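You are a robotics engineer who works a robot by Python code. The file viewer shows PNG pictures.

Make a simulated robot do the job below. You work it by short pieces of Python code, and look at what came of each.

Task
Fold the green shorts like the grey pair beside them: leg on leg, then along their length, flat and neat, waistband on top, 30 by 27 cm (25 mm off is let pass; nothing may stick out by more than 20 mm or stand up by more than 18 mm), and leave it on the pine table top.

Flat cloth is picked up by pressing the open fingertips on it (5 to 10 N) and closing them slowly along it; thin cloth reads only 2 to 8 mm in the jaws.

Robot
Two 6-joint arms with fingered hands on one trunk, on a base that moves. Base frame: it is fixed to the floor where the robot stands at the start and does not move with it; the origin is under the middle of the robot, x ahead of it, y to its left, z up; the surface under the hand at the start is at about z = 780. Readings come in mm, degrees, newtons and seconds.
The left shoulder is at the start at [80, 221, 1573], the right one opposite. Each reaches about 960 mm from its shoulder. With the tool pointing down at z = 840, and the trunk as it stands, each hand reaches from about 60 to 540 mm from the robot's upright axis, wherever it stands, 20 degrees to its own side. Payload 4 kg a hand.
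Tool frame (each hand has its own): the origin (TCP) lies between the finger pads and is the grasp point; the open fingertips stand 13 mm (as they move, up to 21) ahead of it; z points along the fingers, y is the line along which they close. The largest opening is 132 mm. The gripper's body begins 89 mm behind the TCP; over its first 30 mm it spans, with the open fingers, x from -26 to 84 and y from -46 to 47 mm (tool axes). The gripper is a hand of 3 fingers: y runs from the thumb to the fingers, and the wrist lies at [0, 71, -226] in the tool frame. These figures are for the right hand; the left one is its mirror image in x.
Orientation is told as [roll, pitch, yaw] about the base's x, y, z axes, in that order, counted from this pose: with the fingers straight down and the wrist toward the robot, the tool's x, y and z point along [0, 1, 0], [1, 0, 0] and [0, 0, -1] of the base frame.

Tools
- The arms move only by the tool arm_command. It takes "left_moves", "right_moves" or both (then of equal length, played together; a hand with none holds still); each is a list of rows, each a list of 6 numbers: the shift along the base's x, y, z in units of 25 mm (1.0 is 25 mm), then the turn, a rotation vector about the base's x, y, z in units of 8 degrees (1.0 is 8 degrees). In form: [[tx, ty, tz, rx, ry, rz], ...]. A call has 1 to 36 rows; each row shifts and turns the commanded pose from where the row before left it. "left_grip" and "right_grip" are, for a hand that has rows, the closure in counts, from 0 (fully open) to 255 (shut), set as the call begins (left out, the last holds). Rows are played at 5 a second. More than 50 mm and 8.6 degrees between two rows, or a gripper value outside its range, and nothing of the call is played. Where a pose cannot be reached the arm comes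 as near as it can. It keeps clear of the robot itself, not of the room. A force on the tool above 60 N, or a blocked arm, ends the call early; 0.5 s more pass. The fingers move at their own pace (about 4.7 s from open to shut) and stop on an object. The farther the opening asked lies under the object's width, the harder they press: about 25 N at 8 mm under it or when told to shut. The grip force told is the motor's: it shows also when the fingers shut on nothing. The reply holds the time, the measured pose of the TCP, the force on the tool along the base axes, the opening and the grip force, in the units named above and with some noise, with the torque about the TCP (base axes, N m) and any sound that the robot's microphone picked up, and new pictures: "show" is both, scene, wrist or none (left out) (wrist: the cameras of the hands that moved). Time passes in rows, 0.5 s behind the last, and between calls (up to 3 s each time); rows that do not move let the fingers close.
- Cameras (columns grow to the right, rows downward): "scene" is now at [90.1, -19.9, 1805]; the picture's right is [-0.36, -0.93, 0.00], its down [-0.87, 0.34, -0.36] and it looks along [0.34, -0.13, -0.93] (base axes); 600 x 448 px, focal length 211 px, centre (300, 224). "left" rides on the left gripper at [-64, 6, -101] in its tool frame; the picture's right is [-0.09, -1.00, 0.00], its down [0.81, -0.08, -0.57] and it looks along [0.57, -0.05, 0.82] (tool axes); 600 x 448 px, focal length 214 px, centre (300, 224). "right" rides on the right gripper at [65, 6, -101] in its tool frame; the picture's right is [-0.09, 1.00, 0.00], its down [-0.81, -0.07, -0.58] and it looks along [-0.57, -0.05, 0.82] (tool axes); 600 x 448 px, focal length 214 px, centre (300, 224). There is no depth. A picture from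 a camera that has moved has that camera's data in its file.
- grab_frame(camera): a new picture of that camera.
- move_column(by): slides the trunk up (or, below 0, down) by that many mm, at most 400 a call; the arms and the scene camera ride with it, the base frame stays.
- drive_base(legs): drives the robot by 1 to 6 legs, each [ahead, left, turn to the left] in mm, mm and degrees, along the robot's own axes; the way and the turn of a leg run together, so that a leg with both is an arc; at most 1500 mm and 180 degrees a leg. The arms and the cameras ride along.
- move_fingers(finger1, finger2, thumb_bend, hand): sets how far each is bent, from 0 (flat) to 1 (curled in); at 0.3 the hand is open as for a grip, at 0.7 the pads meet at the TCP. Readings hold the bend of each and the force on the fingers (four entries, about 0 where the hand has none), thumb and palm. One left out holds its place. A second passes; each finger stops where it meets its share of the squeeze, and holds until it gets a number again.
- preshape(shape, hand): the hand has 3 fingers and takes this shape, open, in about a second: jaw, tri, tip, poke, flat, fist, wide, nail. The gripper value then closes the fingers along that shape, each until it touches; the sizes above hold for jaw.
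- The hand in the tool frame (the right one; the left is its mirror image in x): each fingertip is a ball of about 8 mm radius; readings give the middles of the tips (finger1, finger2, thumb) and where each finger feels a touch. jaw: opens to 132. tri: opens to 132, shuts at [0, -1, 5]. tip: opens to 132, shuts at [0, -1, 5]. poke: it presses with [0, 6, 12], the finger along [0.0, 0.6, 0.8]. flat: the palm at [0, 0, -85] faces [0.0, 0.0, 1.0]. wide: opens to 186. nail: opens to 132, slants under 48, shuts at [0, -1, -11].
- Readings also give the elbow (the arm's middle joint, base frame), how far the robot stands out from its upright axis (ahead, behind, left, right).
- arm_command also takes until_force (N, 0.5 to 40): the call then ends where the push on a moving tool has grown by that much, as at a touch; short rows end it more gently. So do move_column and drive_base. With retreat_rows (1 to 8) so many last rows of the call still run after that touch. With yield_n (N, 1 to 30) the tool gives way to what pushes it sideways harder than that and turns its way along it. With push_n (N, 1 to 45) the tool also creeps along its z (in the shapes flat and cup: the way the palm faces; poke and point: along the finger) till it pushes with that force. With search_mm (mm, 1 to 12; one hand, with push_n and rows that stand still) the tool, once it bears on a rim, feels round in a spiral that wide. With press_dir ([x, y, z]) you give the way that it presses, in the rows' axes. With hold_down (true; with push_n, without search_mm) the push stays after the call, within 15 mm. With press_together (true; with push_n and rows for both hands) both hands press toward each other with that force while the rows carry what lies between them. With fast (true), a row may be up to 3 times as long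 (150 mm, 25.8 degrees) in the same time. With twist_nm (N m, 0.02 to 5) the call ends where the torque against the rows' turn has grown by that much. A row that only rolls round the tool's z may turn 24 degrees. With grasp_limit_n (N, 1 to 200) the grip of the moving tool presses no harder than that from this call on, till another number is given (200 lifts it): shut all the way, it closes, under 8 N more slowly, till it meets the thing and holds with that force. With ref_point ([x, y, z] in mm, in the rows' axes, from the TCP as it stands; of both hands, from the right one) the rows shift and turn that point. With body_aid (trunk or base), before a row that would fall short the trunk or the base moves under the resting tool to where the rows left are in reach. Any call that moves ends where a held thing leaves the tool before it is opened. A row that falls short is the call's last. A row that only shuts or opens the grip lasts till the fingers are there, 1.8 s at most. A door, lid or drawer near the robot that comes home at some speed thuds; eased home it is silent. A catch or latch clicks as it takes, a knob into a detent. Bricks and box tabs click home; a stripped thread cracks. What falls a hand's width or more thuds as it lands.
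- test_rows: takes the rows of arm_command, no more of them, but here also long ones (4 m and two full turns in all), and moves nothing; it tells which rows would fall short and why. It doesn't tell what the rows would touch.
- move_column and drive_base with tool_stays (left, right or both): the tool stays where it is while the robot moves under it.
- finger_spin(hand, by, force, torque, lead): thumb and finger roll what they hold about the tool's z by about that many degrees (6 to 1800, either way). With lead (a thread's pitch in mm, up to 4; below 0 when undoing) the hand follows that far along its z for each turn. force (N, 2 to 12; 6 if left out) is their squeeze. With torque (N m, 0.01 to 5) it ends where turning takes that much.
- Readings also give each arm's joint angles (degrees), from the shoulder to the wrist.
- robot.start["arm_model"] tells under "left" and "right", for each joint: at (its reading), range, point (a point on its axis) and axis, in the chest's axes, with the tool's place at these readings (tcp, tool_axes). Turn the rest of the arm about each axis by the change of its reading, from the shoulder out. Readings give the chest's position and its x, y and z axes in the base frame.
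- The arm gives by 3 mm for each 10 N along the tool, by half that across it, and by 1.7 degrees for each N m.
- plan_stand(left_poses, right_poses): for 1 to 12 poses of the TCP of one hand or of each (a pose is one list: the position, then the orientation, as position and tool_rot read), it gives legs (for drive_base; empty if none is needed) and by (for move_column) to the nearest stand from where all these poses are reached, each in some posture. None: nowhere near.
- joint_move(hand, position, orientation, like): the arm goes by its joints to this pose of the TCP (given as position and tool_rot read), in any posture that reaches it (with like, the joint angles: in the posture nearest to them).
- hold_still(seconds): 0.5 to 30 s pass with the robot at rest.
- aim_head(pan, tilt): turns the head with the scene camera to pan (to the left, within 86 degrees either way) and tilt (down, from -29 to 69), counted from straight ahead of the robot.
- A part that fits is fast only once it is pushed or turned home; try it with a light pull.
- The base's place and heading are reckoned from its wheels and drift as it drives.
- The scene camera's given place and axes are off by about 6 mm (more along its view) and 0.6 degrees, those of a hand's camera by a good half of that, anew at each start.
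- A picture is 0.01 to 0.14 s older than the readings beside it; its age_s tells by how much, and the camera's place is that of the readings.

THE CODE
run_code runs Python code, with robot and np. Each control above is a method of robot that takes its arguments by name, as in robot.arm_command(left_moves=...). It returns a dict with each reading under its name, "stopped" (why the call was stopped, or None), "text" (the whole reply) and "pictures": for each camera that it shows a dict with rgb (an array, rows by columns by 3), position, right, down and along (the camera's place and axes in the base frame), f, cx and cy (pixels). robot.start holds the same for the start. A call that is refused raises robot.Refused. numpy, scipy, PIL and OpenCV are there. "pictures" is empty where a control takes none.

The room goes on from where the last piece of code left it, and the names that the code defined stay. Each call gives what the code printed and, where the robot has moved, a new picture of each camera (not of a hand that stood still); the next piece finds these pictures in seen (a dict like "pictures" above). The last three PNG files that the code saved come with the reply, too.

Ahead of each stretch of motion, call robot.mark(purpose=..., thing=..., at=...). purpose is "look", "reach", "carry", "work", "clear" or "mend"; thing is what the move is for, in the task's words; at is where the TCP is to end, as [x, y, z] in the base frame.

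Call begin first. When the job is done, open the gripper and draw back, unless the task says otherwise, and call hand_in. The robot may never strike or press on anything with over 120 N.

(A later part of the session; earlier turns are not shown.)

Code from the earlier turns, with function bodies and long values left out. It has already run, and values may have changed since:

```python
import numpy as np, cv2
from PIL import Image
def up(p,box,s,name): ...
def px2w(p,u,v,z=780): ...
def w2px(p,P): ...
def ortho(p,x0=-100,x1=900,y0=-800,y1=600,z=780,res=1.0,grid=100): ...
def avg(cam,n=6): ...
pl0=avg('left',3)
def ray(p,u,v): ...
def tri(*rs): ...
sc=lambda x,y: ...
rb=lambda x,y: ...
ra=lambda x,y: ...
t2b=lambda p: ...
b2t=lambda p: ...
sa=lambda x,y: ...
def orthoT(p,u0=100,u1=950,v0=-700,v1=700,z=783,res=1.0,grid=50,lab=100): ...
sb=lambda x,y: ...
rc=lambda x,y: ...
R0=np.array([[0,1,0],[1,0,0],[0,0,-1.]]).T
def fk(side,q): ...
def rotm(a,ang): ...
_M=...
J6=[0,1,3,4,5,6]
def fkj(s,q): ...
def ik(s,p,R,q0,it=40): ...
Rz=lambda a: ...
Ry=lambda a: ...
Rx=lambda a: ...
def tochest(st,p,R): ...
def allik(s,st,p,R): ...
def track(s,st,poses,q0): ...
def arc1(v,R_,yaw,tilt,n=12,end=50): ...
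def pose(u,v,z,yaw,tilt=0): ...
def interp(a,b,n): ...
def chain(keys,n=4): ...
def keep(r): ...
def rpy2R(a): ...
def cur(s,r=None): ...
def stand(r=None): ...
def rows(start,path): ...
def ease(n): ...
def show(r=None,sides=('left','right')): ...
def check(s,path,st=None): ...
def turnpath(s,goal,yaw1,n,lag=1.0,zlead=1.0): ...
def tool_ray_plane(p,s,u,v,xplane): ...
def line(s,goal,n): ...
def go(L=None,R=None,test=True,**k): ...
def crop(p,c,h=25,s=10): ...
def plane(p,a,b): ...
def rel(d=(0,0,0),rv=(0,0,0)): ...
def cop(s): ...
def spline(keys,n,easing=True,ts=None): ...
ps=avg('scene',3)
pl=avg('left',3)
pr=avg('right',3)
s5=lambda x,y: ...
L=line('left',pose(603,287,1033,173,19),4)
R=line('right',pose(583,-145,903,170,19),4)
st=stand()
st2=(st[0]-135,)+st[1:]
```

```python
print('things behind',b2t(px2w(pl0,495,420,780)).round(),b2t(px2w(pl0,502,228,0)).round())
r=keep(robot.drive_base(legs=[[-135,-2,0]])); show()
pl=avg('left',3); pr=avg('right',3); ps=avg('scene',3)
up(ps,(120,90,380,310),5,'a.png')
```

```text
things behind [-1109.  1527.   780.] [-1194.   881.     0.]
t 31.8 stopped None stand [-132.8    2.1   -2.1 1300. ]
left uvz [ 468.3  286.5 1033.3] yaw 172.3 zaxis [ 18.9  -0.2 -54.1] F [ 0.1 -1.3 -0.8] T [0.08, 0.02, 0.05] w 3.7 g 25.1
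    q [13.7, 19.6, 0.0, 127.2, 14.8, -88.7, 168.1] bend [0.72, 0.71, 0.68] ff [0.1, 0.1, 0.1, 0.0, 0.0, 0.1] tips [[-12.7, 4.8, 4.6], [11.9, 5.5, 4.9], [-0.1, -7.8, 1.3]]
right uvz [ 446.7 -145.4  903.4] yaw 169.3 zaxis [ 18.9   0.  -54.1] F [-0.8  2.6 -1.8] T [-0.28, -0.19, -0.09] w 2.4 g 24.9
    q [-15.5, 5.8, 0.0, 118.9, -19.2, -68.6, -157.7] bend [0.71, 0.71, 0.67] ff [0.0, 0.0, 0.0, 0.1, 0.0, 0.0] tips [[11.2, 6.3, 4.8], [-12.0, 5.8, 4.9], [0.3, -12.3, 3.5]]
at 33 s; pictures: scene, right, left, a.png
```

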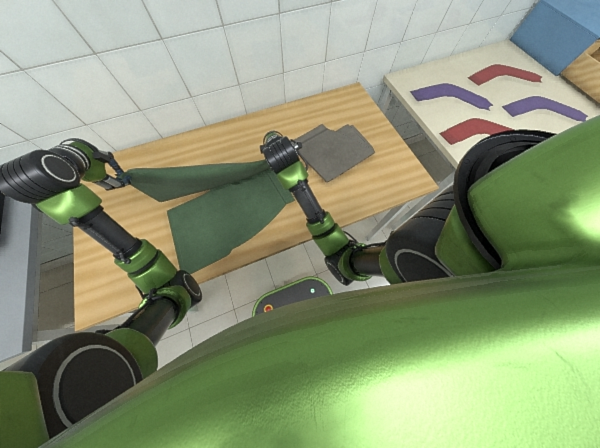

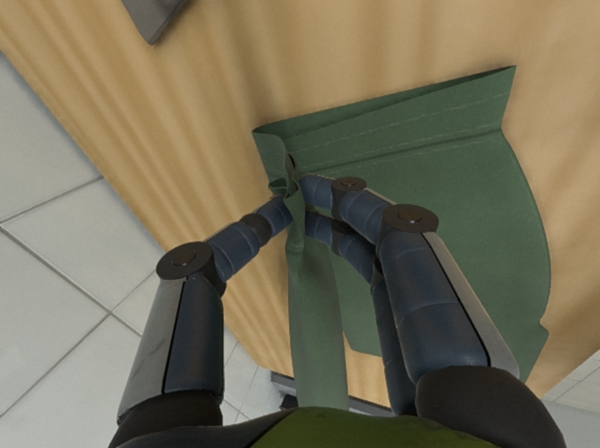

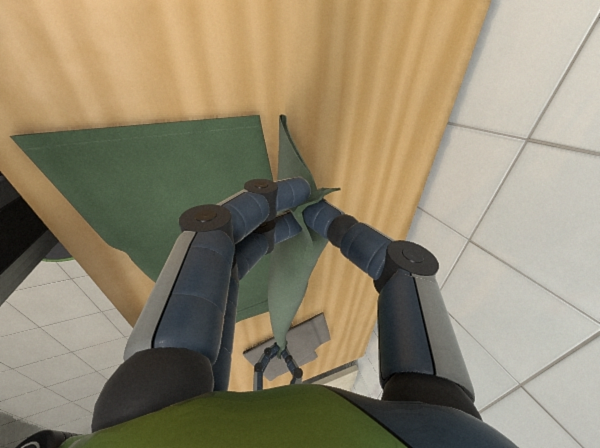

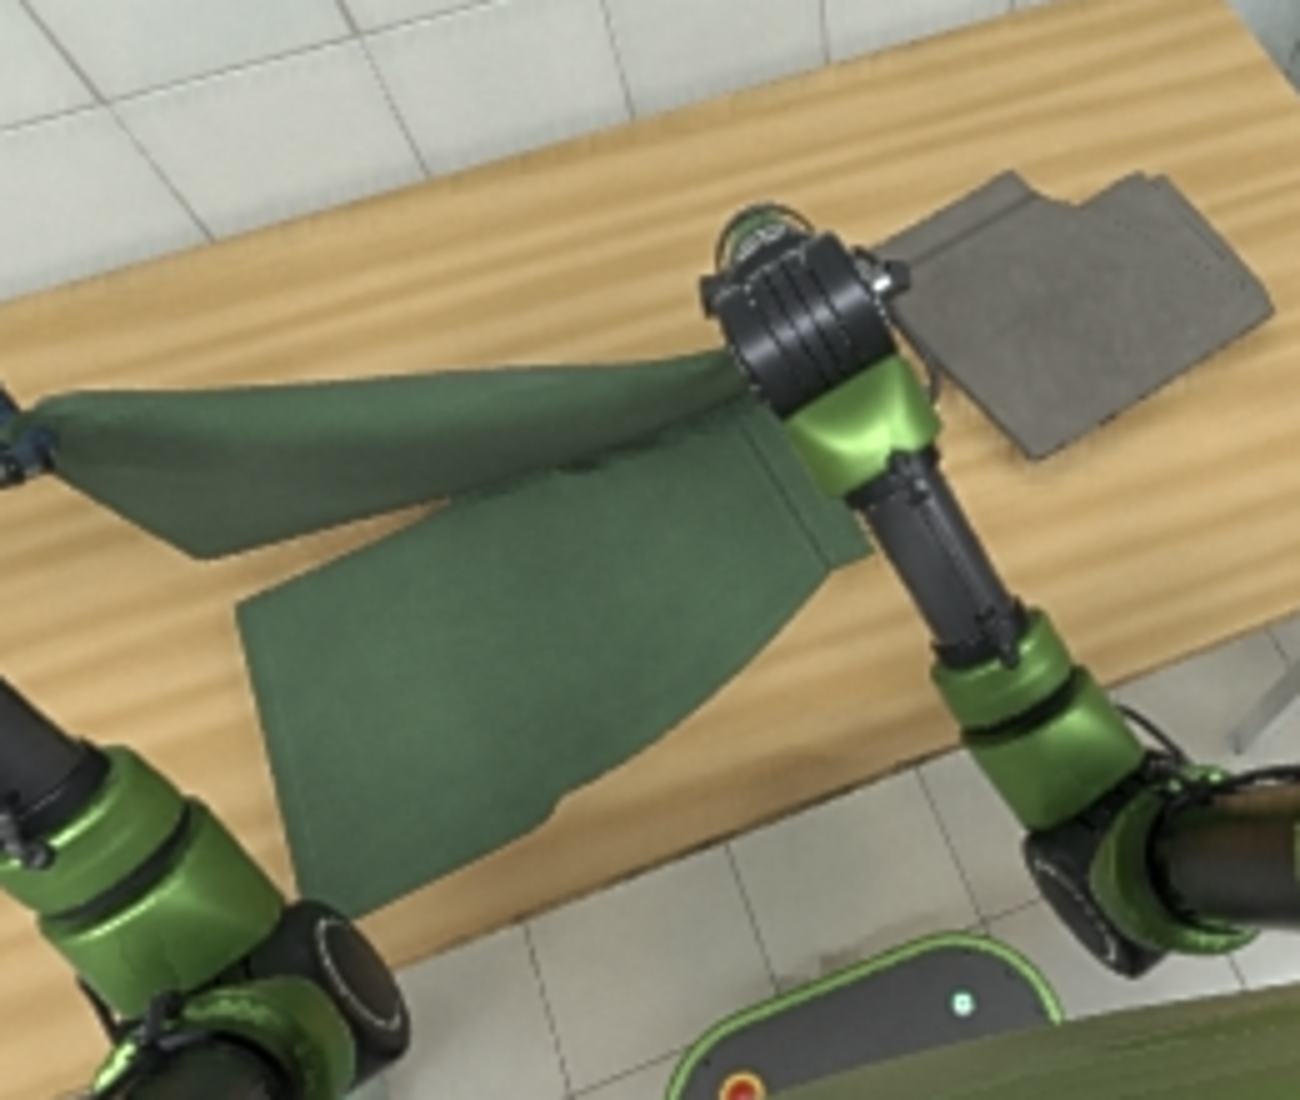

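```python
s5=lambda x,y:(120+x/5-.5,90+y/5-.5)
off=b2t(px2w(pl,259,115,783))-b2t(px2w(ps,*s5(235,606),783)); print('scene offset',off.round())
ps_c=dict(ps); ps_c['position']=np.array(ps['position'])+t2b(off)
P,e=tri(ray(pl,283,114),ray(ps_c,*s5(203,559))); print('Q',b2t(P).round(),e)
print('near inner',b2t(px2w(pl,259,115,783)).round(),'near outer',b2t(px2w(pl,10,136,783)).round())
print('waist near',b2t(px2w(pr,516,65,790)).round(),'waist fold',b2t(px2w(pr,252,131,786)).round())
a=orthoT(pl,150,600,60,400,z=783,res=0.5,grid=25,lab=50); b=orthoT(pr,150,600,-230,110,z=783,res=0.5,grid=25,lab=50)
Image.fromarray(np.hstack([a,b])).save('b.png')
```

```text
scene offset [ 14. -12.   0.]
Q [522. 306. 812.] [0.6, 0.6]
near inner [493. 303. 783.] near outer [213. 305. 783.]
waist near [ 328. -176.  790.] waist fold [ 535. -173.  786.]
at 33 s; pictures: b.png
```

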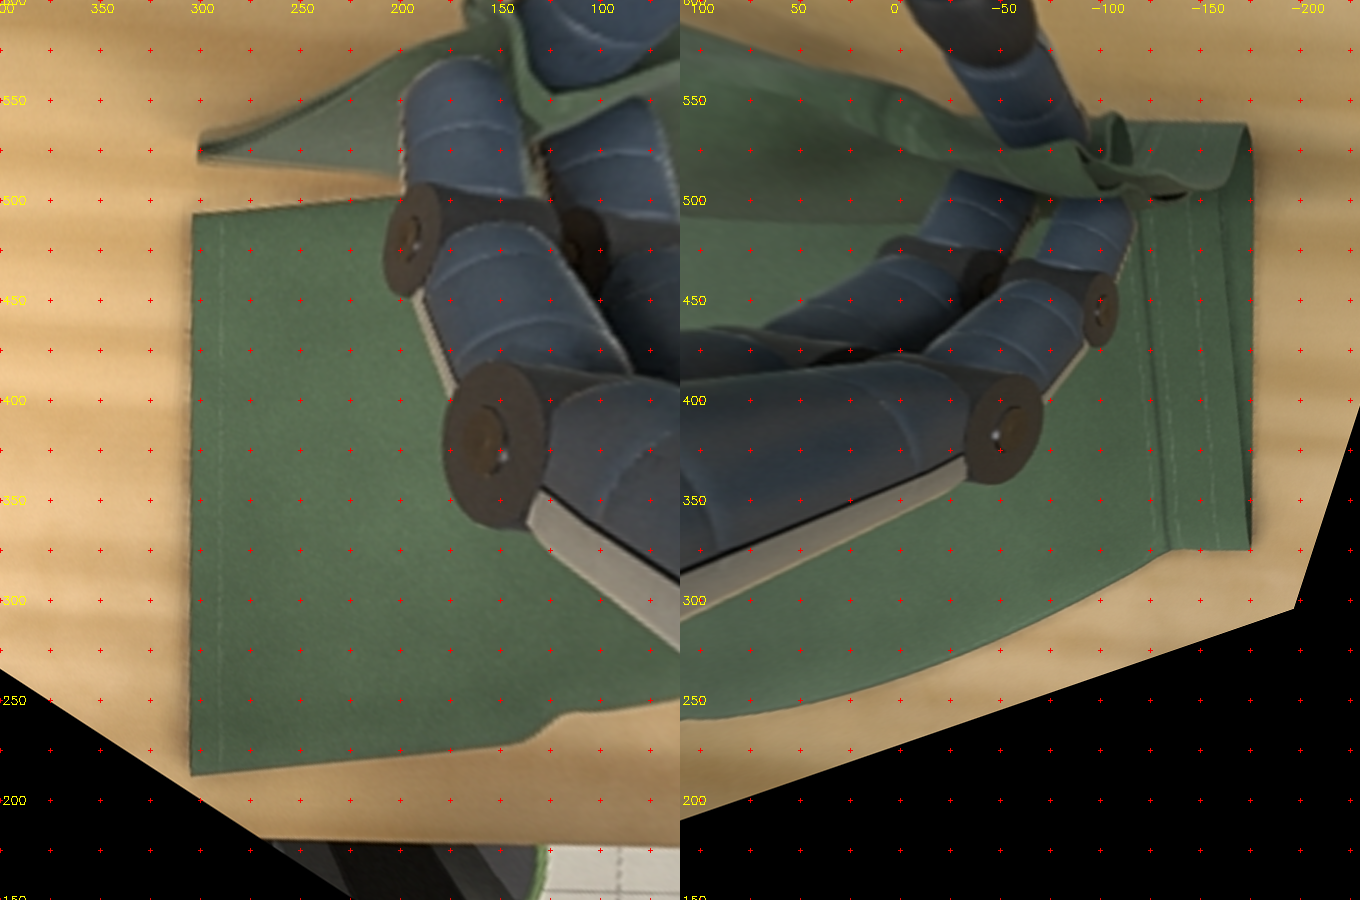

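```python
L=spline([cur('left'),pose(418,286,988,174,25),pose(365,286,935,175,31),pose(322,286,880,176,36),pose(287,286,826,177,40)],15)
R=spline([cur('right'),pose(430,-146,886,171,25),pose(414,-146.5,866,172,31),pose(401,-147,844,173,36),pose(389,-147.5,820,174,40)],15)
check('left',L);check('right',R)
r=go(L,R)
pl=avg('left',3); pr=avg('right',3); ps=avg('scene',3)
up(ps,(120,110,380,330),5,'a.png')
```

```text
left err 0.0 at [] min [ 13.9 -36.  127.9  14.9 -86.6 110.4] max [ 29.4  17.3 138.7  65.7 -31.9 167.7] step 7.4
right err 0.0 at [] min [ -19.9  -17.4  116.4  -48.7  -66.9 -157.2] max [ -15.7    5.   121.2  -19.7  -29.  -127.2] step 3.8
left hand would fall short: row 10, 11, 12, 13, 14, 15 (row 10: the arm would meet the robot's body; short by 17.0 mm and 1.0 degrees; the last pose is in reach with the trunk moved by 250.0 mm; with body_aid the robot looks for a place from which the rows are in reach)
left fingertips at the last pose, as now bent (base frame): [[362.0, 199.0, 820.0], [354.0, 177.0, 818.0], [365.0, 185.0, 830.0]]
right fingertips at the last pose, as now bent (base frame): [[322.0, -267.0, 812.0], [331.0, -245.0, 813.0], [339.0, -262.0, 825.0]]
Traceback (most recent call last):
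  File "code23", line 5, in <module>
    r=go(L,R)
  File "code12", line 12, in go
    if 'every row is in reach' not in t: print(t); raise RuntimeError('short')
                                                   ^^^^^^^^^^^^^^^^^^^^^^^^^^^
RuntimeError: short
at 33 s; pictures: scene
```

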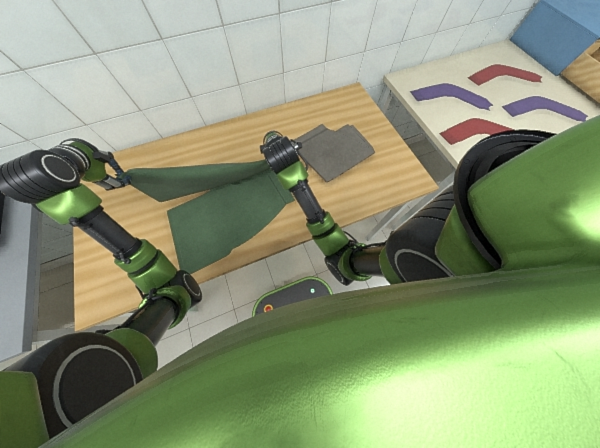

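```python
qs=check('left',L)
for i in (7,8,9,10,14): print(i+1,fkj('left',qs[i])[2][[3,5]].round())
def segd(a,b,c,d):
    t=np.linspace(0,1,9)[:,None]; P=a+(b-a)*t; e=d-c
    s=np.clip(((P-c)@e)/max(e@e,1e-9),0,1)[:,None]; return np.linalg.norm(P-(c+e*s),axis=1).min()
def caps(s,q):
    p,R,pts,ax=fkj(s,q); sx=1 if s=='right' else -1
    T=lambda *a:p+R@np.array(a,float)
    return [(pts[1],pts[3],50),(pts[3],pts[4],45),(pts[4],pts[5],32),(pts[5]-ax[5]*25,pts[5]+ax[5]*25,42),(pts[5],T(0,10,-140),38),(T(0,-22,-115),T(0,22,-115),32),(T(0,-40,-48),T(0,40,-48),24),(T(0,0,-50),T(0,0,0),24),(T(sx*30,0,-125),T(sx*68,6,-110),22)]
def armgap(ql,qr):
    return min(segd(a,b,c,d)-r1-r2 for a,b,r1 in caps('left',ql) for c,d,r2 in caps('right',qr))
def bodygap(s,q):
    C=caps(s,q); a,b,r_=C[0]; C=[(a+(b-a)*.5,b,r_)]+C[1:]
    return min(segd(a,b,np.array([-60,0,-900.]),np.array([-60,0,0.]))-r_ for a,b,r_ in C)
print([round(bodygap('left',q)) for q in qs])
```

```text
left err 0.0 at [] min [ 13.9 -36.  127.9  14.9 -86.6 110.4] max [ 29.4  17.3 138.7  65.7 -31.9 167.7] step 7.4
8 [[   9.  196. -370.]
 [ 300.  301. -219.]]
9 [[ -19.  183. -363.]
 [ 281.  300. -243.]]
10 [[ -43.  170. -354.]
 [ 264.  299. -266.]]
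11 [[ -60.  159. -346.]
 [ 249.  298. -287.]]
15 [[ -89.  127. -326.]
 [ 210.  295. -346.]]
[265, 258, 249, 237, 224, 210, 183, 158, 137, 121, 109, 99, 91, 85, 80]
at 33 s; pictures: none, as the robot has not moved
```

```python
import time
def pose2(u,v,z,yaw,tilt=0): return (np.array([u,v,z],float),Rx(-tilt)@Rz(yaw)@R0)   # tilt: fingers point back to -v
print(pose2(0,0,0,90,30)[1][:,2])
def arc2(u,yaw,tl=35):
    return [pose2(u,-150,830,yaw),pose2(u,-125,797,yaw),pose2(u,-60,900,yaw,5),pose2(u,30,985,yaw,12),pose2(u,105,1000,yaw,17),pose2(u,180,970,yaw,23),pose2(u,260,890,yaw,30),pose2(u,322,812,yaw,tl),pose2(u,390,812,yaw,10)]
def seedq(s,st,P):
    pc,Rc=tochest(st,*P); best=None
    yaw=np.degrees(np.arctan2(Rc[1,1],Rc[0,1])); sg=1 if s=='left' else -1
    for q5 in (40,-40):
        q,e=ik(s,pc,Rc,[0,15,0,90,q5,-80,sg*np.clip(yaw,-150,150)])
        if e<1 and q[5]<0: return q
    return None
def evalst(st,cfg,tl=35,dv=0):
    Q={}
    for s,(u,yaw) in cfg.items():
        K=arc2(u,yaw,tl); q=seedq(s,st,K[0])
        if q is None: return None
        qs,es=track(s,st,K[:5],q); q2,e2=track(s,(st[0],st[1]+dv,*st[2:]),K[4:],qs[-1])
        if max(es.max(),e2.max())>1: return None
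        Q[s]=np.r_[qs,q2]
    ag=min(armgap(a,b) for a,b in zip(Q['left'],Q['right'])); bg=min(bodygap(s,q) for s in Q for q in Q[s])
    jm=min(min((Q[s]-_M[s]['lo'])[:,J6].min(),(_M[s]['hi']-Q[s])[:,J6].min()) for s in Q)
    return round(ag),round(bg),round(jm)
cfgs={'Lfar90,R90':dict(left=(495,90),right=(350,90)),'Lfar90,R-90':dict(left=(495,90),right=(350,-90)),'Rfar-90,L90':dict(left=(350,90),right=(495,-90)),'Rfar90,L90':dict(left=(350,90),right=(495,90))}
t0=time.time(); res=[]
for nm,cfg in cfgs.items():
  for u in (-200,-130,-60):
    for v in (0,100,200,300):
      for hd in (-40,-20,0,20,40):
        for zc in (1350,1480):
            e=evalst((u,v,hd,zc),cfg)
            if e: res.append((nm,u,v,hd,zc,e))
print(time.time()-t0)
res.sort(key=lambda x:-min(x[5][0]*2,x[5][1]-130,x[5][2]*5))
for x in res[:25]: print(x)
```

```text
[ 0.  -0.5 -0.9]
22.370476722717285
at 33 s; pictures: none, as the robot has not moved
```

```python
for st in [(-130,100,0,1400),(-130,100,-25,1400),(-130,100,25,1400),(-130,100,0,1550)]:
  print(st)
  for s,u,yaw in (('left',495,90),('left',350,90),('right',350,90),('right',350,-90),('right',495,-90),('right',495,90)):
    K=arc2(u,yaw); out=[]
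    for P in K:
        q=seedq(s,st,P); out.append('---' if q is None else '%d/%d/%d(%d)'%(q[4],q[5],q[6],bodygap(s,q)))
    print('  ',s,u,yaw,' '.join(out))
```

```text
(-130, 100, 0, 1400)
   left 495 90 --- --- 41/-71/111(251) 48/-89/116(260) 56/-95/113(269) 64/-98/104(277) 69/-100/84(293) --- 47/-97/70(311)
   left 350 90 31/-62/126(207) 33/-59/122(209) 36/-78/127(214) 46/-92/128(224) 56/-99/123(230) 66/-103/113(232) 71/-107/93(237) 70/-111/74(256) 48/-110/77(249)
   right 350 90 -40/-102/-92(225) -40/-100/-86(223) --- --- --- --- --- --- ---
   right 350 -90 40/-106/86(236) 39/-100/85(233) 37/-107/105(230) 29/-114/123(231) 21/-113/130(226) 13/-106/134(216) 6/-89/137(206) --- 26/-46/124(209)
   right 495 -90 39/-96/82(291) 39/-90/80(289) 35/-100/98(275) 28/-106/113(268) 21/-103/119(260) 14/-93/122(250) --- --- ---
   right 495 90 -39/-93/-87(270) -39/-90/-81(270) -45/-107/-85(260) --- --- --- --- --- ---
(-130, 100, -25, 1400)
   left 495 90 34/-65/118(269) 36/-62/113(269) 39/-82/119(262) 50/-96/121(267) 59/-103/117(271) 67/-107/107(272) 70/-110/88(280) 66/-111/66(309) 46/-109/71(296)
   left 350 90 27/-68/134(225) 29/-65/129(224) 34/-82/131(220) 47/-97/129(219) 59/-105/123(216) 69/-111/111(210) --- --- ---
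   right 350 90 -40/-98/-88(223) -39/-95/-82(219) -46/-112/-87(208) --- --- --- --- --- ---
   right 350 -90 40/-100/85(244) 39/-94/84(240) 36/-102/102(228) 28/-108/117(214) 21/-106/123(198) 14/-97/126(181) --- --- ---
   right 495 -90 --- --- 35/-86/89(263) 27/-92/104(241) 21/-84/109(226) --- --- --- ---
   right 495 90 --- --- --- --- --- --- --- --- ---
(-130, 100, 25, 1400)
   left 495 90 --- --- --- 50/-78/100(233) 56/-87/100(248) 63/-90/90(265) --- --- ---
   left 350 90 --- --- 39/-74/117(186) 47/-90/120(204) 56/-96/117(219) 64/-99/108(231) 70/-102/89(246) 69/-103/67(271) 48/-102/75(260)
   right 350 90 -40/-97/-98(189) -40/-96/-91(189) --- --- --- --- --- --- ---
   right 350 -90 --- 38/-108/76(207) 38/-114/98(204) --- --- 13/-112/137(231) 6/-99/141(229) 2/-82/145(234) 18/-67/140(231)
   right 495 -90 39/-107/80(279) 39/-101/79(275) 37/-109/97(268) --- 23/-113/122(274) 15/-106/126(271) 7/-89/129(271) --- ---
   right 495 90 -40/-95/-96(261) -40/-93/-90(260) -47/-111/-94(261) --- --- --- --- --- ---
(-130, 100, 0, 1550)
   left 495 90 --- --- --- 51/-73/96(259) 56/-82/93(266) 63/-86/80(280) --- --- ---
   left 350 90 --- --- 42/-58/109(215) 48/-76/110(219) 55/-85/103(221) 63/-92/90(226) 65/-98/68(248) --- 44/-89/55(273)
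   right 350 90 -40/-81/-75(231) -40/-78/-68(234) -42/-100/-71(222) --- --- --- --- --- ---
   right 350 -90 38/-86/69(246) 40/-79/67(249) 34/-87/90(227) 26/-93/111(222) 20/-91/121(219) 13/-83/128(213) --- --- ---
   right 495 -90 --- --- 35/-78/82(281) 27/-85/102(262) 21/-82/110(256) --- --- --- ---
   right 495 90 --- --- -43/-83/-62(274) -46/-101/-63(258) --- --- --- --- ---
at 33 s; pictures: none, as the robot has not moved
```

```python
st=stand(); st2=(st[0]-110,)+st[1:]
K=[cur('left'),pose(418,286,988,174,25),pose(365,286,935,175,31),pose(322,286,880,176,36),pose(287,286,826,177,40),pose(270,286,804,177,42),pose(250,286,803,175,0),pose(180,286,803,175,0)]
qs=check('left',chain(K),st2); print([round(bodygap('left',q)) for q in qs[::4]])
r=keep(robot.drive_base(legs=[[-110,-4,0]],tool_stays='both')); show()
L=spline([cur('left'),pose(418,286,988,174,25),pose(365,286,935,175,31),pose(322,286,880,176,36),pose(287,286,826,177,40)],15)
R=spline([cur('right'),pose(430,-146,886,171,25),pose(414,-146.5,866,172,31),pose(401,-147,844,173,36),pose(389,-147.5,820,174,40)],15)
check('left',L);check('right',R)
r=go(L,R)
pl=avg('left',3); pr=avg('right',3); ps=avg('scene',3)
up(ps,(120,90,380,310),5,'a.png')
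```

```text
left err 0.0 at [] min [ 11.1 -22.4 104.5  11.3 -78.3 119. ] max [ 19.5  31.6 126.9  58.2 -22.7 167.2] step 25.7
[296, 265, 228, 187, 150, 137, 215, 173]
t 36.1 stopped None stand [-240.4    1.5   -2.1 1300. ]
left uvz [ 470.1  285.  1032.4] yaw 172.2 zaxis [ 18.8  -0.2 -54.1] F [-0.7 -1.5 -1.2] T [0.06, -0.12, 0.09] w 3.7 g 24.6
    q [11.1, 31.4, 0.0, 105.7, 12.8, -79.0, 167.4] bend [0.72, 0.71, 0.68] ff [0.1, 0.0, 0.0, 0.1, 0.0, 0.0] tips [[-12.7, 4.8, 4.6], [11.9, 5.5, 4.9], [-0.1, -7.8, 1.3]]
right uvz [ 448.  -146.3  903.3] yaw 169.3 zaxis [ 18.8   0.  -54.1] F [-1.   2.1 -2.3] T [-0.24, -0.24, -0.07] w 2.4 g 25.0
    q [-12.6, 20.7, 0.0, 98.3, -17.4, -62.3, -158.3] bend [0.71, 0.71, 0.67] ff [0.0, 0.0, 0.0, 0.0, 0.0, 0.1] tips [[11.2, 6.3, 4.8], [-12.0, 5.8, 4.9], [0.3, -12.3, 3.5]]
left err 0.0 at [] min [ 11.3 -19.5 106.7  12.9 -77.4 134.7] max [ 18.4  29.4 123.7  43.3 -26.7 167.1] step 5.2
right err 0.0 at [] min [ -15.    -1.5   98.   -39.7  -60.8 -158. ] max [ -12.7   19.9  103.8  -17.7  -26.3 -136.3] step 3.3
t 40.2 stopped None stand [-243.     1.2   -2.1 1300. ]
left uvz [286.3 285.5 826.5] yaw 176.1 zaxis [ 36.8   0.1 -43.9] F [ 1.5 -0.2 -0.1] T [0.08, 0.15, 0.05] w 3.7 g 24.4
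    q [18.2, -19.7, 0.0, 119.5, 42.5, -26.6, 135.5] bend [0.72, 0.71, 0.68] ff [0.0, 0.0, 0.1, 0.0, 0.1, 0.0] tips [[-12.7, 4.8, 4.6], [11.9, 5.5, 4.9], [-0.1, -7.8, 1.3]]
right uvz [ 388.5 -146.9  820.9] yaw 171.9 zaxis [ 36.7   0.  -44. ] F [-0.7  2.1 -3.1] T [-0.29, -0.37, -0.18] w 2.2 g 25.0
    q [-15.1, -1.6, 0.0, 102.1, -39.7, -26.7, -136.3] bend [0.71, 0.71, 0.67] ff [0.0, 0.0, 0.0, 0.0, 0.0, 0.0] tips [[11.2, 6.3, 4.8], [-11.3, 5.0, 5.1], [0.3, -12.3, 3.5]]
at 40 s; pictures: scene, right, left, a.png
```

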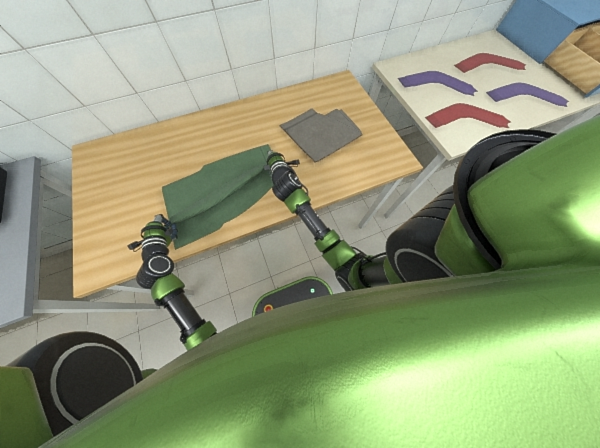

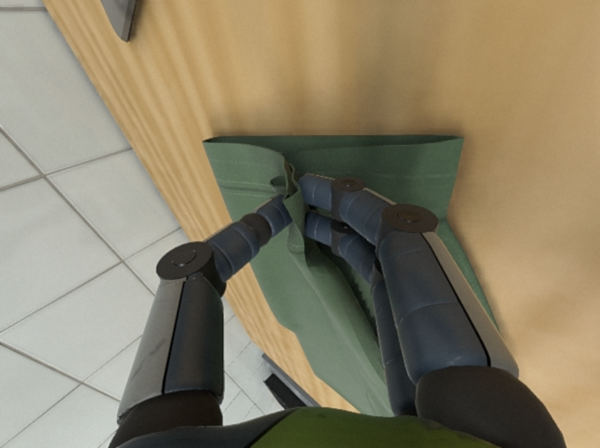

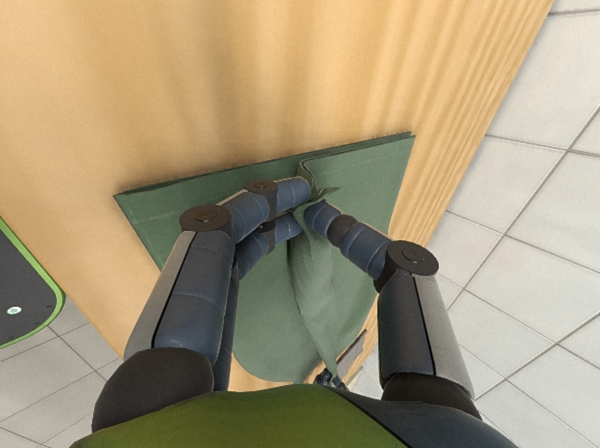

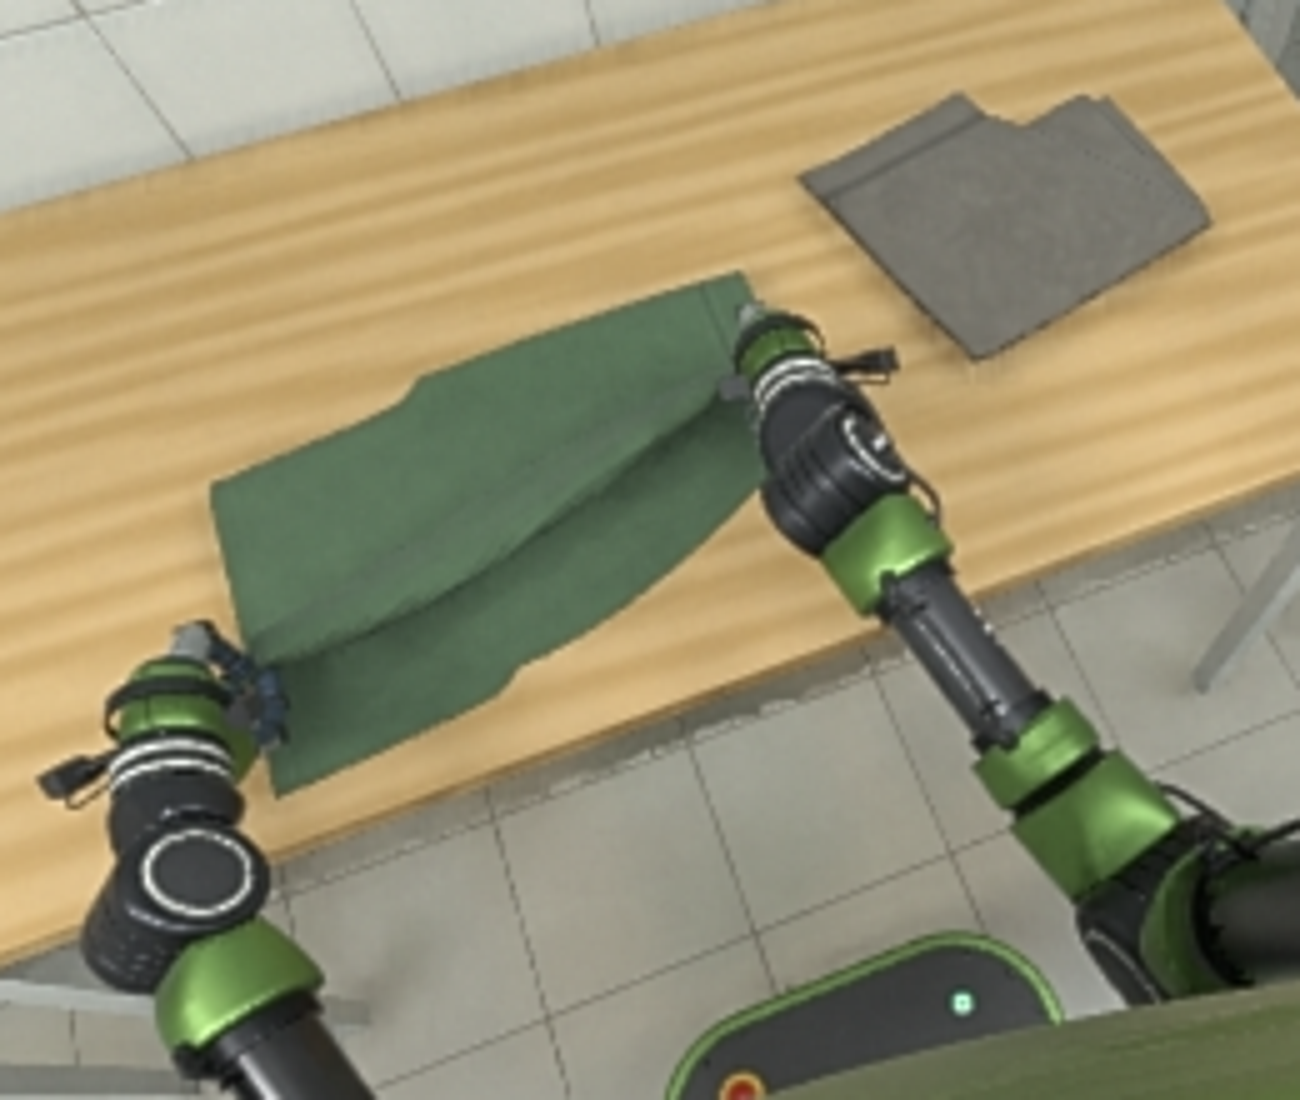

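```python
a=orthoT(pl,180,580,100,360,z=785,res=0.4,grid=25,lab=50); b=orthoT(pr,180,580,-220,40,z=785,res=0.4,grid=25,lab=50)
Image.fromarray(np.hstack([a,b])).save('a.png')
up(pl,(200,110,440,410),4,'b.png'); up(pr,(180,110,480,420),4,'c.png')
```

```text
at 40 s; pictures: a.png, b.png, c.png
```

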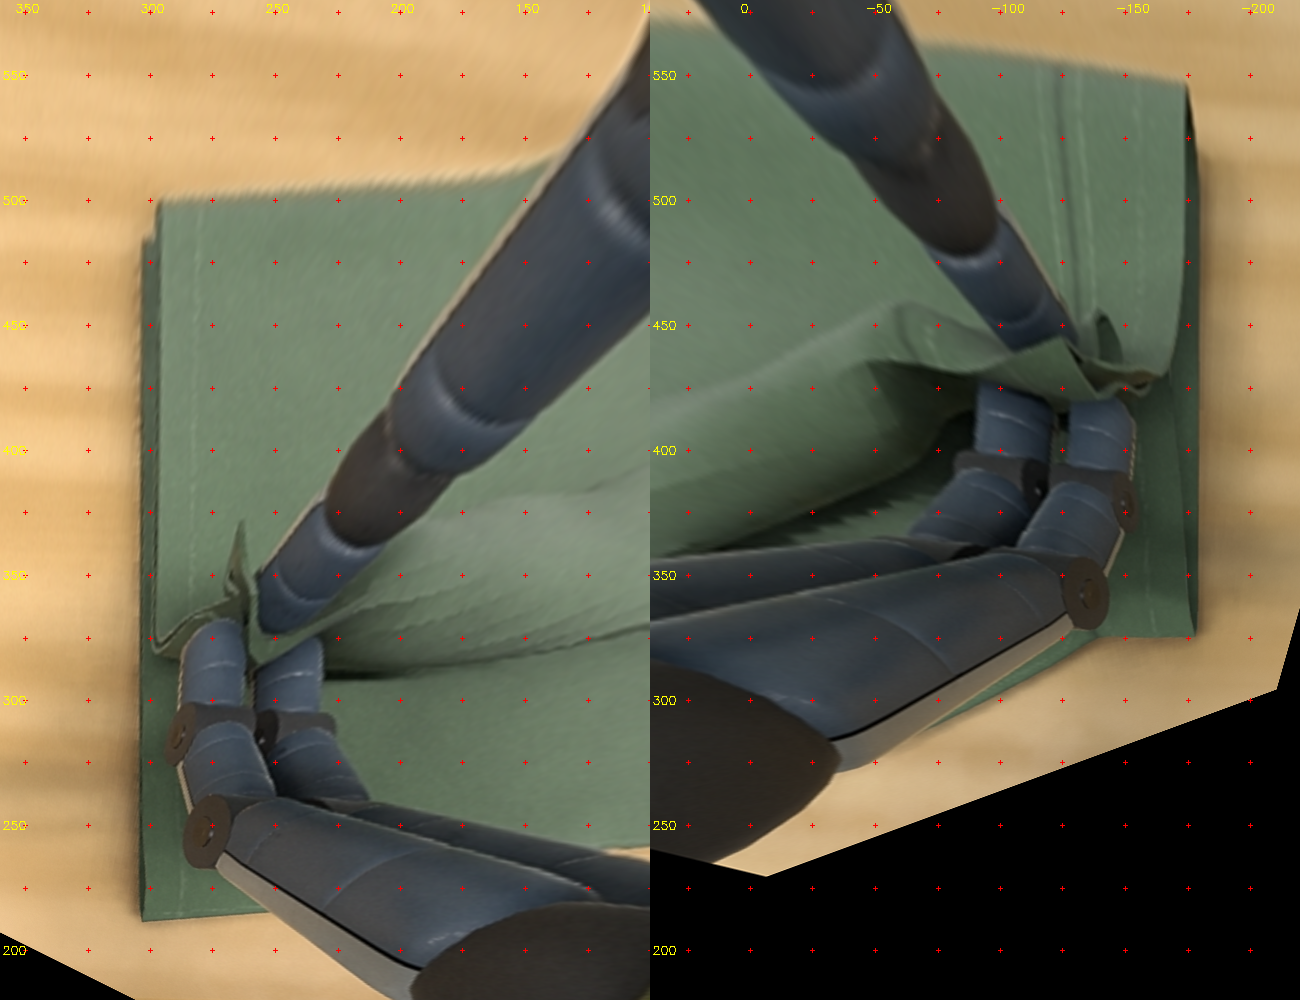

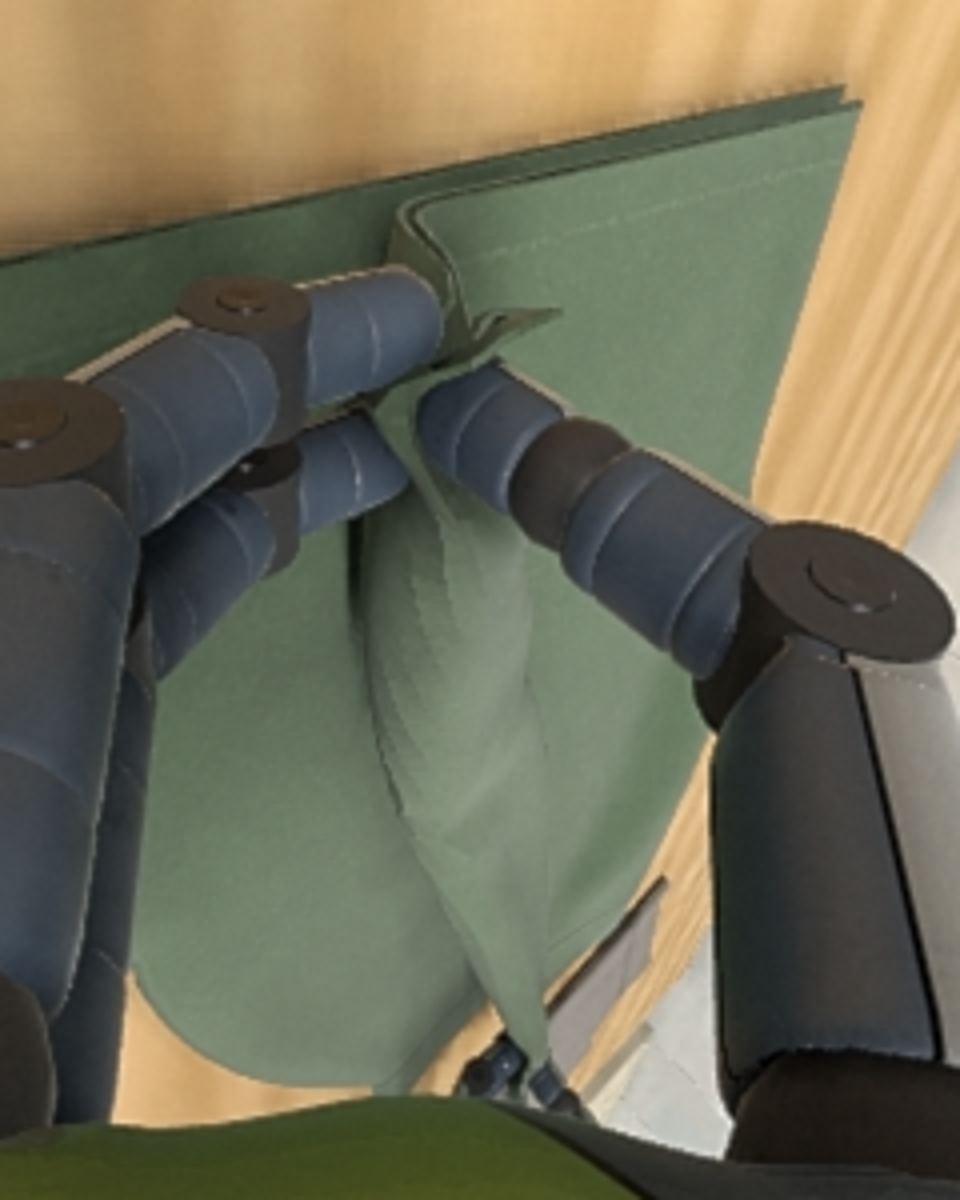

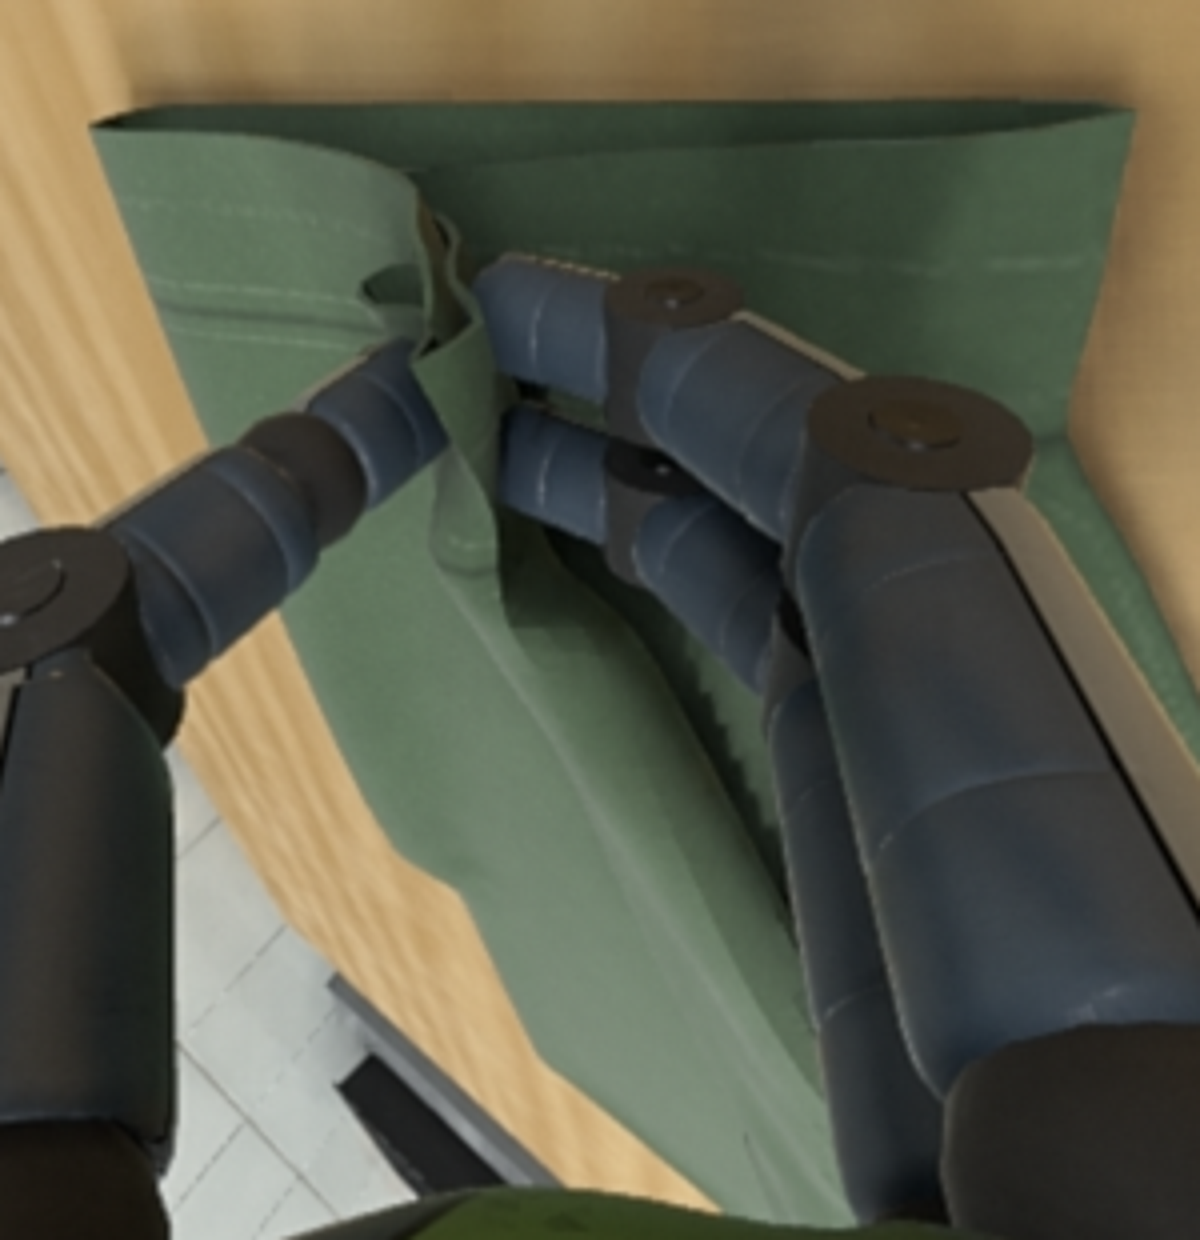

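```python
s5=lambda x,y:(120+x/5-.5,90+y/5-.5)
l4=lambda x,y:(200+x/4-.5,110+y/4-.5)
r4=lambda x,y:(180+x/4-.5,110+y/4-.5)
hn=b2t(px2w(pl,113,195,783)); print('near hem corner',hn.round())
off=hn-b2t(px2w(ps,*s5(277,799),783)); print('scene offset',off.round())
gl=b2t(px2w(pr,131,41,785)); print('grey corner R',gl.round(),'scene',b2t(px2w(ps,*s5(975,360),785)).round())
ps_c=dict(ps); ps_c['position']=np.array(ps['position'])+t2b(off)
for nm,a,b in (('Q top',(pl,*l4(862,102)),s5(210,485)),('fold waist',(pr,*r4(90,127)),s5(740,271)),('crotch',(pr,*r4(402,857)),s5(418,379))):
    P,e=tri(ray(*a),ray(ps_c,*b)); print(nm,b2t(P).round(),e)
print('cam R',b2t(pr['position']).round())
for z in (782,786,790,794): print(z,b2t(px2w(pr,*r4(90,127),z)).round(),b2t(px2w(pr,*r4(402,857),z)).round(),b2t(px2w(pr,*r4(1137,110),z)).round(),'Qb',b2t(px2w(pl,*l4(845,85),z)).round(),'Qt',b2t(px2w(pl,*l4(862,102),z)).round())
Image.fromarray(orthoT(ps_c,150,650,-300,400,z=787,res=0.6,grid=25,lab=50)).save('a.png')
```

```text
near hem corner [212. 303. 783.]
scene offset [ 10. -13.   0.]
grey corner R [ 598. -266.  785.] scene [ 350. -313.  785.]
Q top [495. 298. 787.] [0.2, 0.2]
fold waist [ 526. -175.  792.] [2.5, 2.5]
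crotch [514. 114. 805.] [0.7, 0.7]
cam R [ 314. -211.  890.]
782 [ 552. -173.  782.] [570. 203. 782.] [ 326. -177.  782.] Qb [490. 302. 782.] Qt [505. 296. 782.]
786 [ 543. -175.  786.] [560. 188. 786.] [ 325. -178.  786.] Qb [481. 304. 786.] Qt [496. 298. 786.]
790 [ 535. -176.  790.] [551. 172. 790.] [ 325. -179.  790.] Qb [472. 305. 790.] Qt [486. 299. 790.]
794 [ 526. -178.  794.] [541. 157. 794.] [ 324. -181.  794.] Qb [463. 307. 794.] Qt [477. 301. 794.]
at 40 s; pictures: a.png
```

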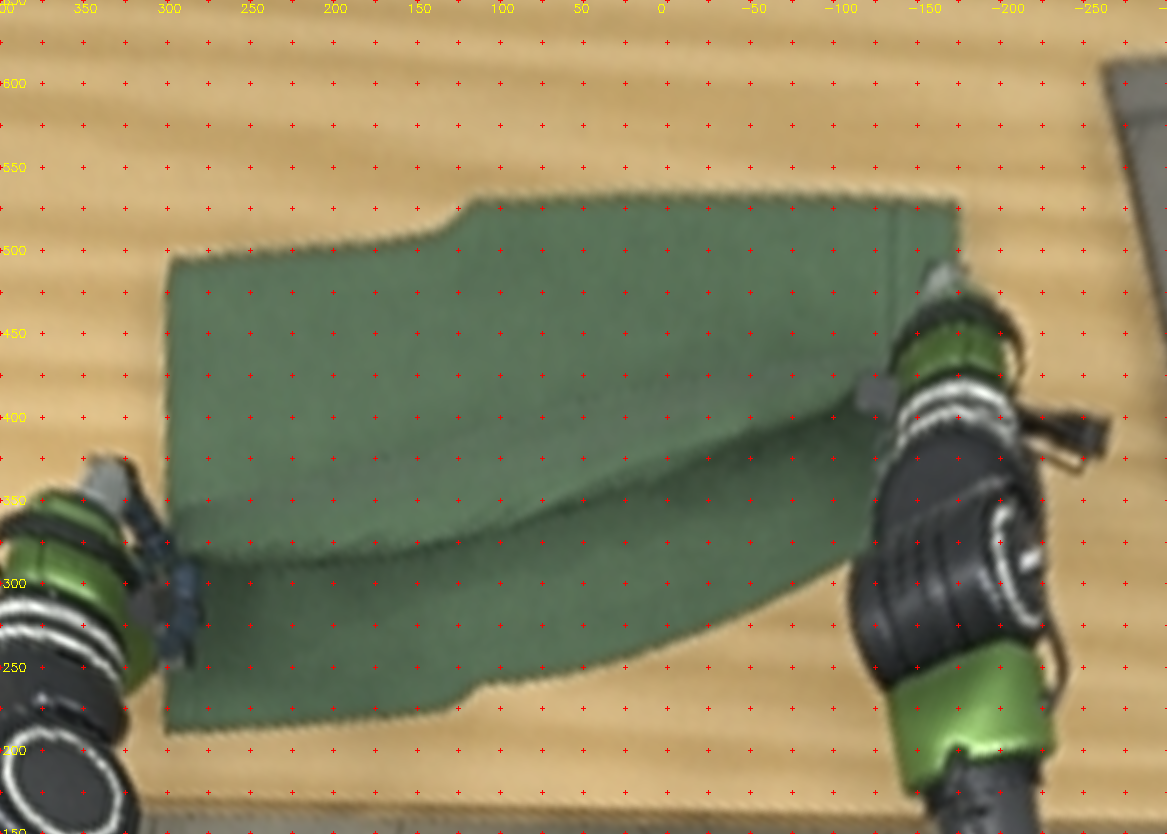

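```python
L=spline([cur('left'),pose(276,287.5,817,177,39),pose(268,289,806,177,39)],5)
R=spline([cur('right'),pose(378,-147.5,816,174,40),pose(369,-148,808,174,41)],5)
r=go(L,R)
pl=avg('left',3); pr=avg('right',3); ps=avg('scene',3)
ps_c=dict(ps); ps_c['position']=np.array(ps['position'])+t2b(off)
Image.fromarray(orthoT(ps_c,150,650,-300,400,z=787,res=0.6,grid=25,lab=50)).save('a.png')
```

```text
t 41.6 stopped None stand [-243.2    1.1   -2.1 1300. ]
left uvz [268.5 289.1 806.2] yaw 176.3 zaxis [ 36.2  -0.  -44.4] F [ 0.7 -0.5 -0.5] T [0.02, -0.03, 0.06] w 3.7 g 25.4
    q [20.2, -22.1, 0.0, 118.2, 49.7, -26.1, 127.7] bend [0.72, 0.71, 0.68] ff [0.0, 0.0, 0.0, 0.0, 0.0, 0.0] tips [[-12.7, 4.8, 4.6], [11.9, 5.5, 4.9], [-0.1, -7.8, 1.3]]
right uvz [ 369.5 -148.9  807.6] yaw 171.9 zaxis [ 37.8  -0.  -43.1] F [-0.3  2.9 -3.7] T [-0.3, -0.42, -0.22] w 2.2 g 24.6
    q [-15.6, -5.0, 0.0, 102.7, -46.8, -24.0, -129.0] bend [0.71, 0.71, 0.67] ff [0.0, 0.1, 0.0, 0.0, 0.0, 0.0] tips [[11.2, 6.3, 4.8], [-11.3, 5.0, 5.1], [0.3, -12.3, 3.5]]
at 42 s; pictures: scene, right, left, a.png
```

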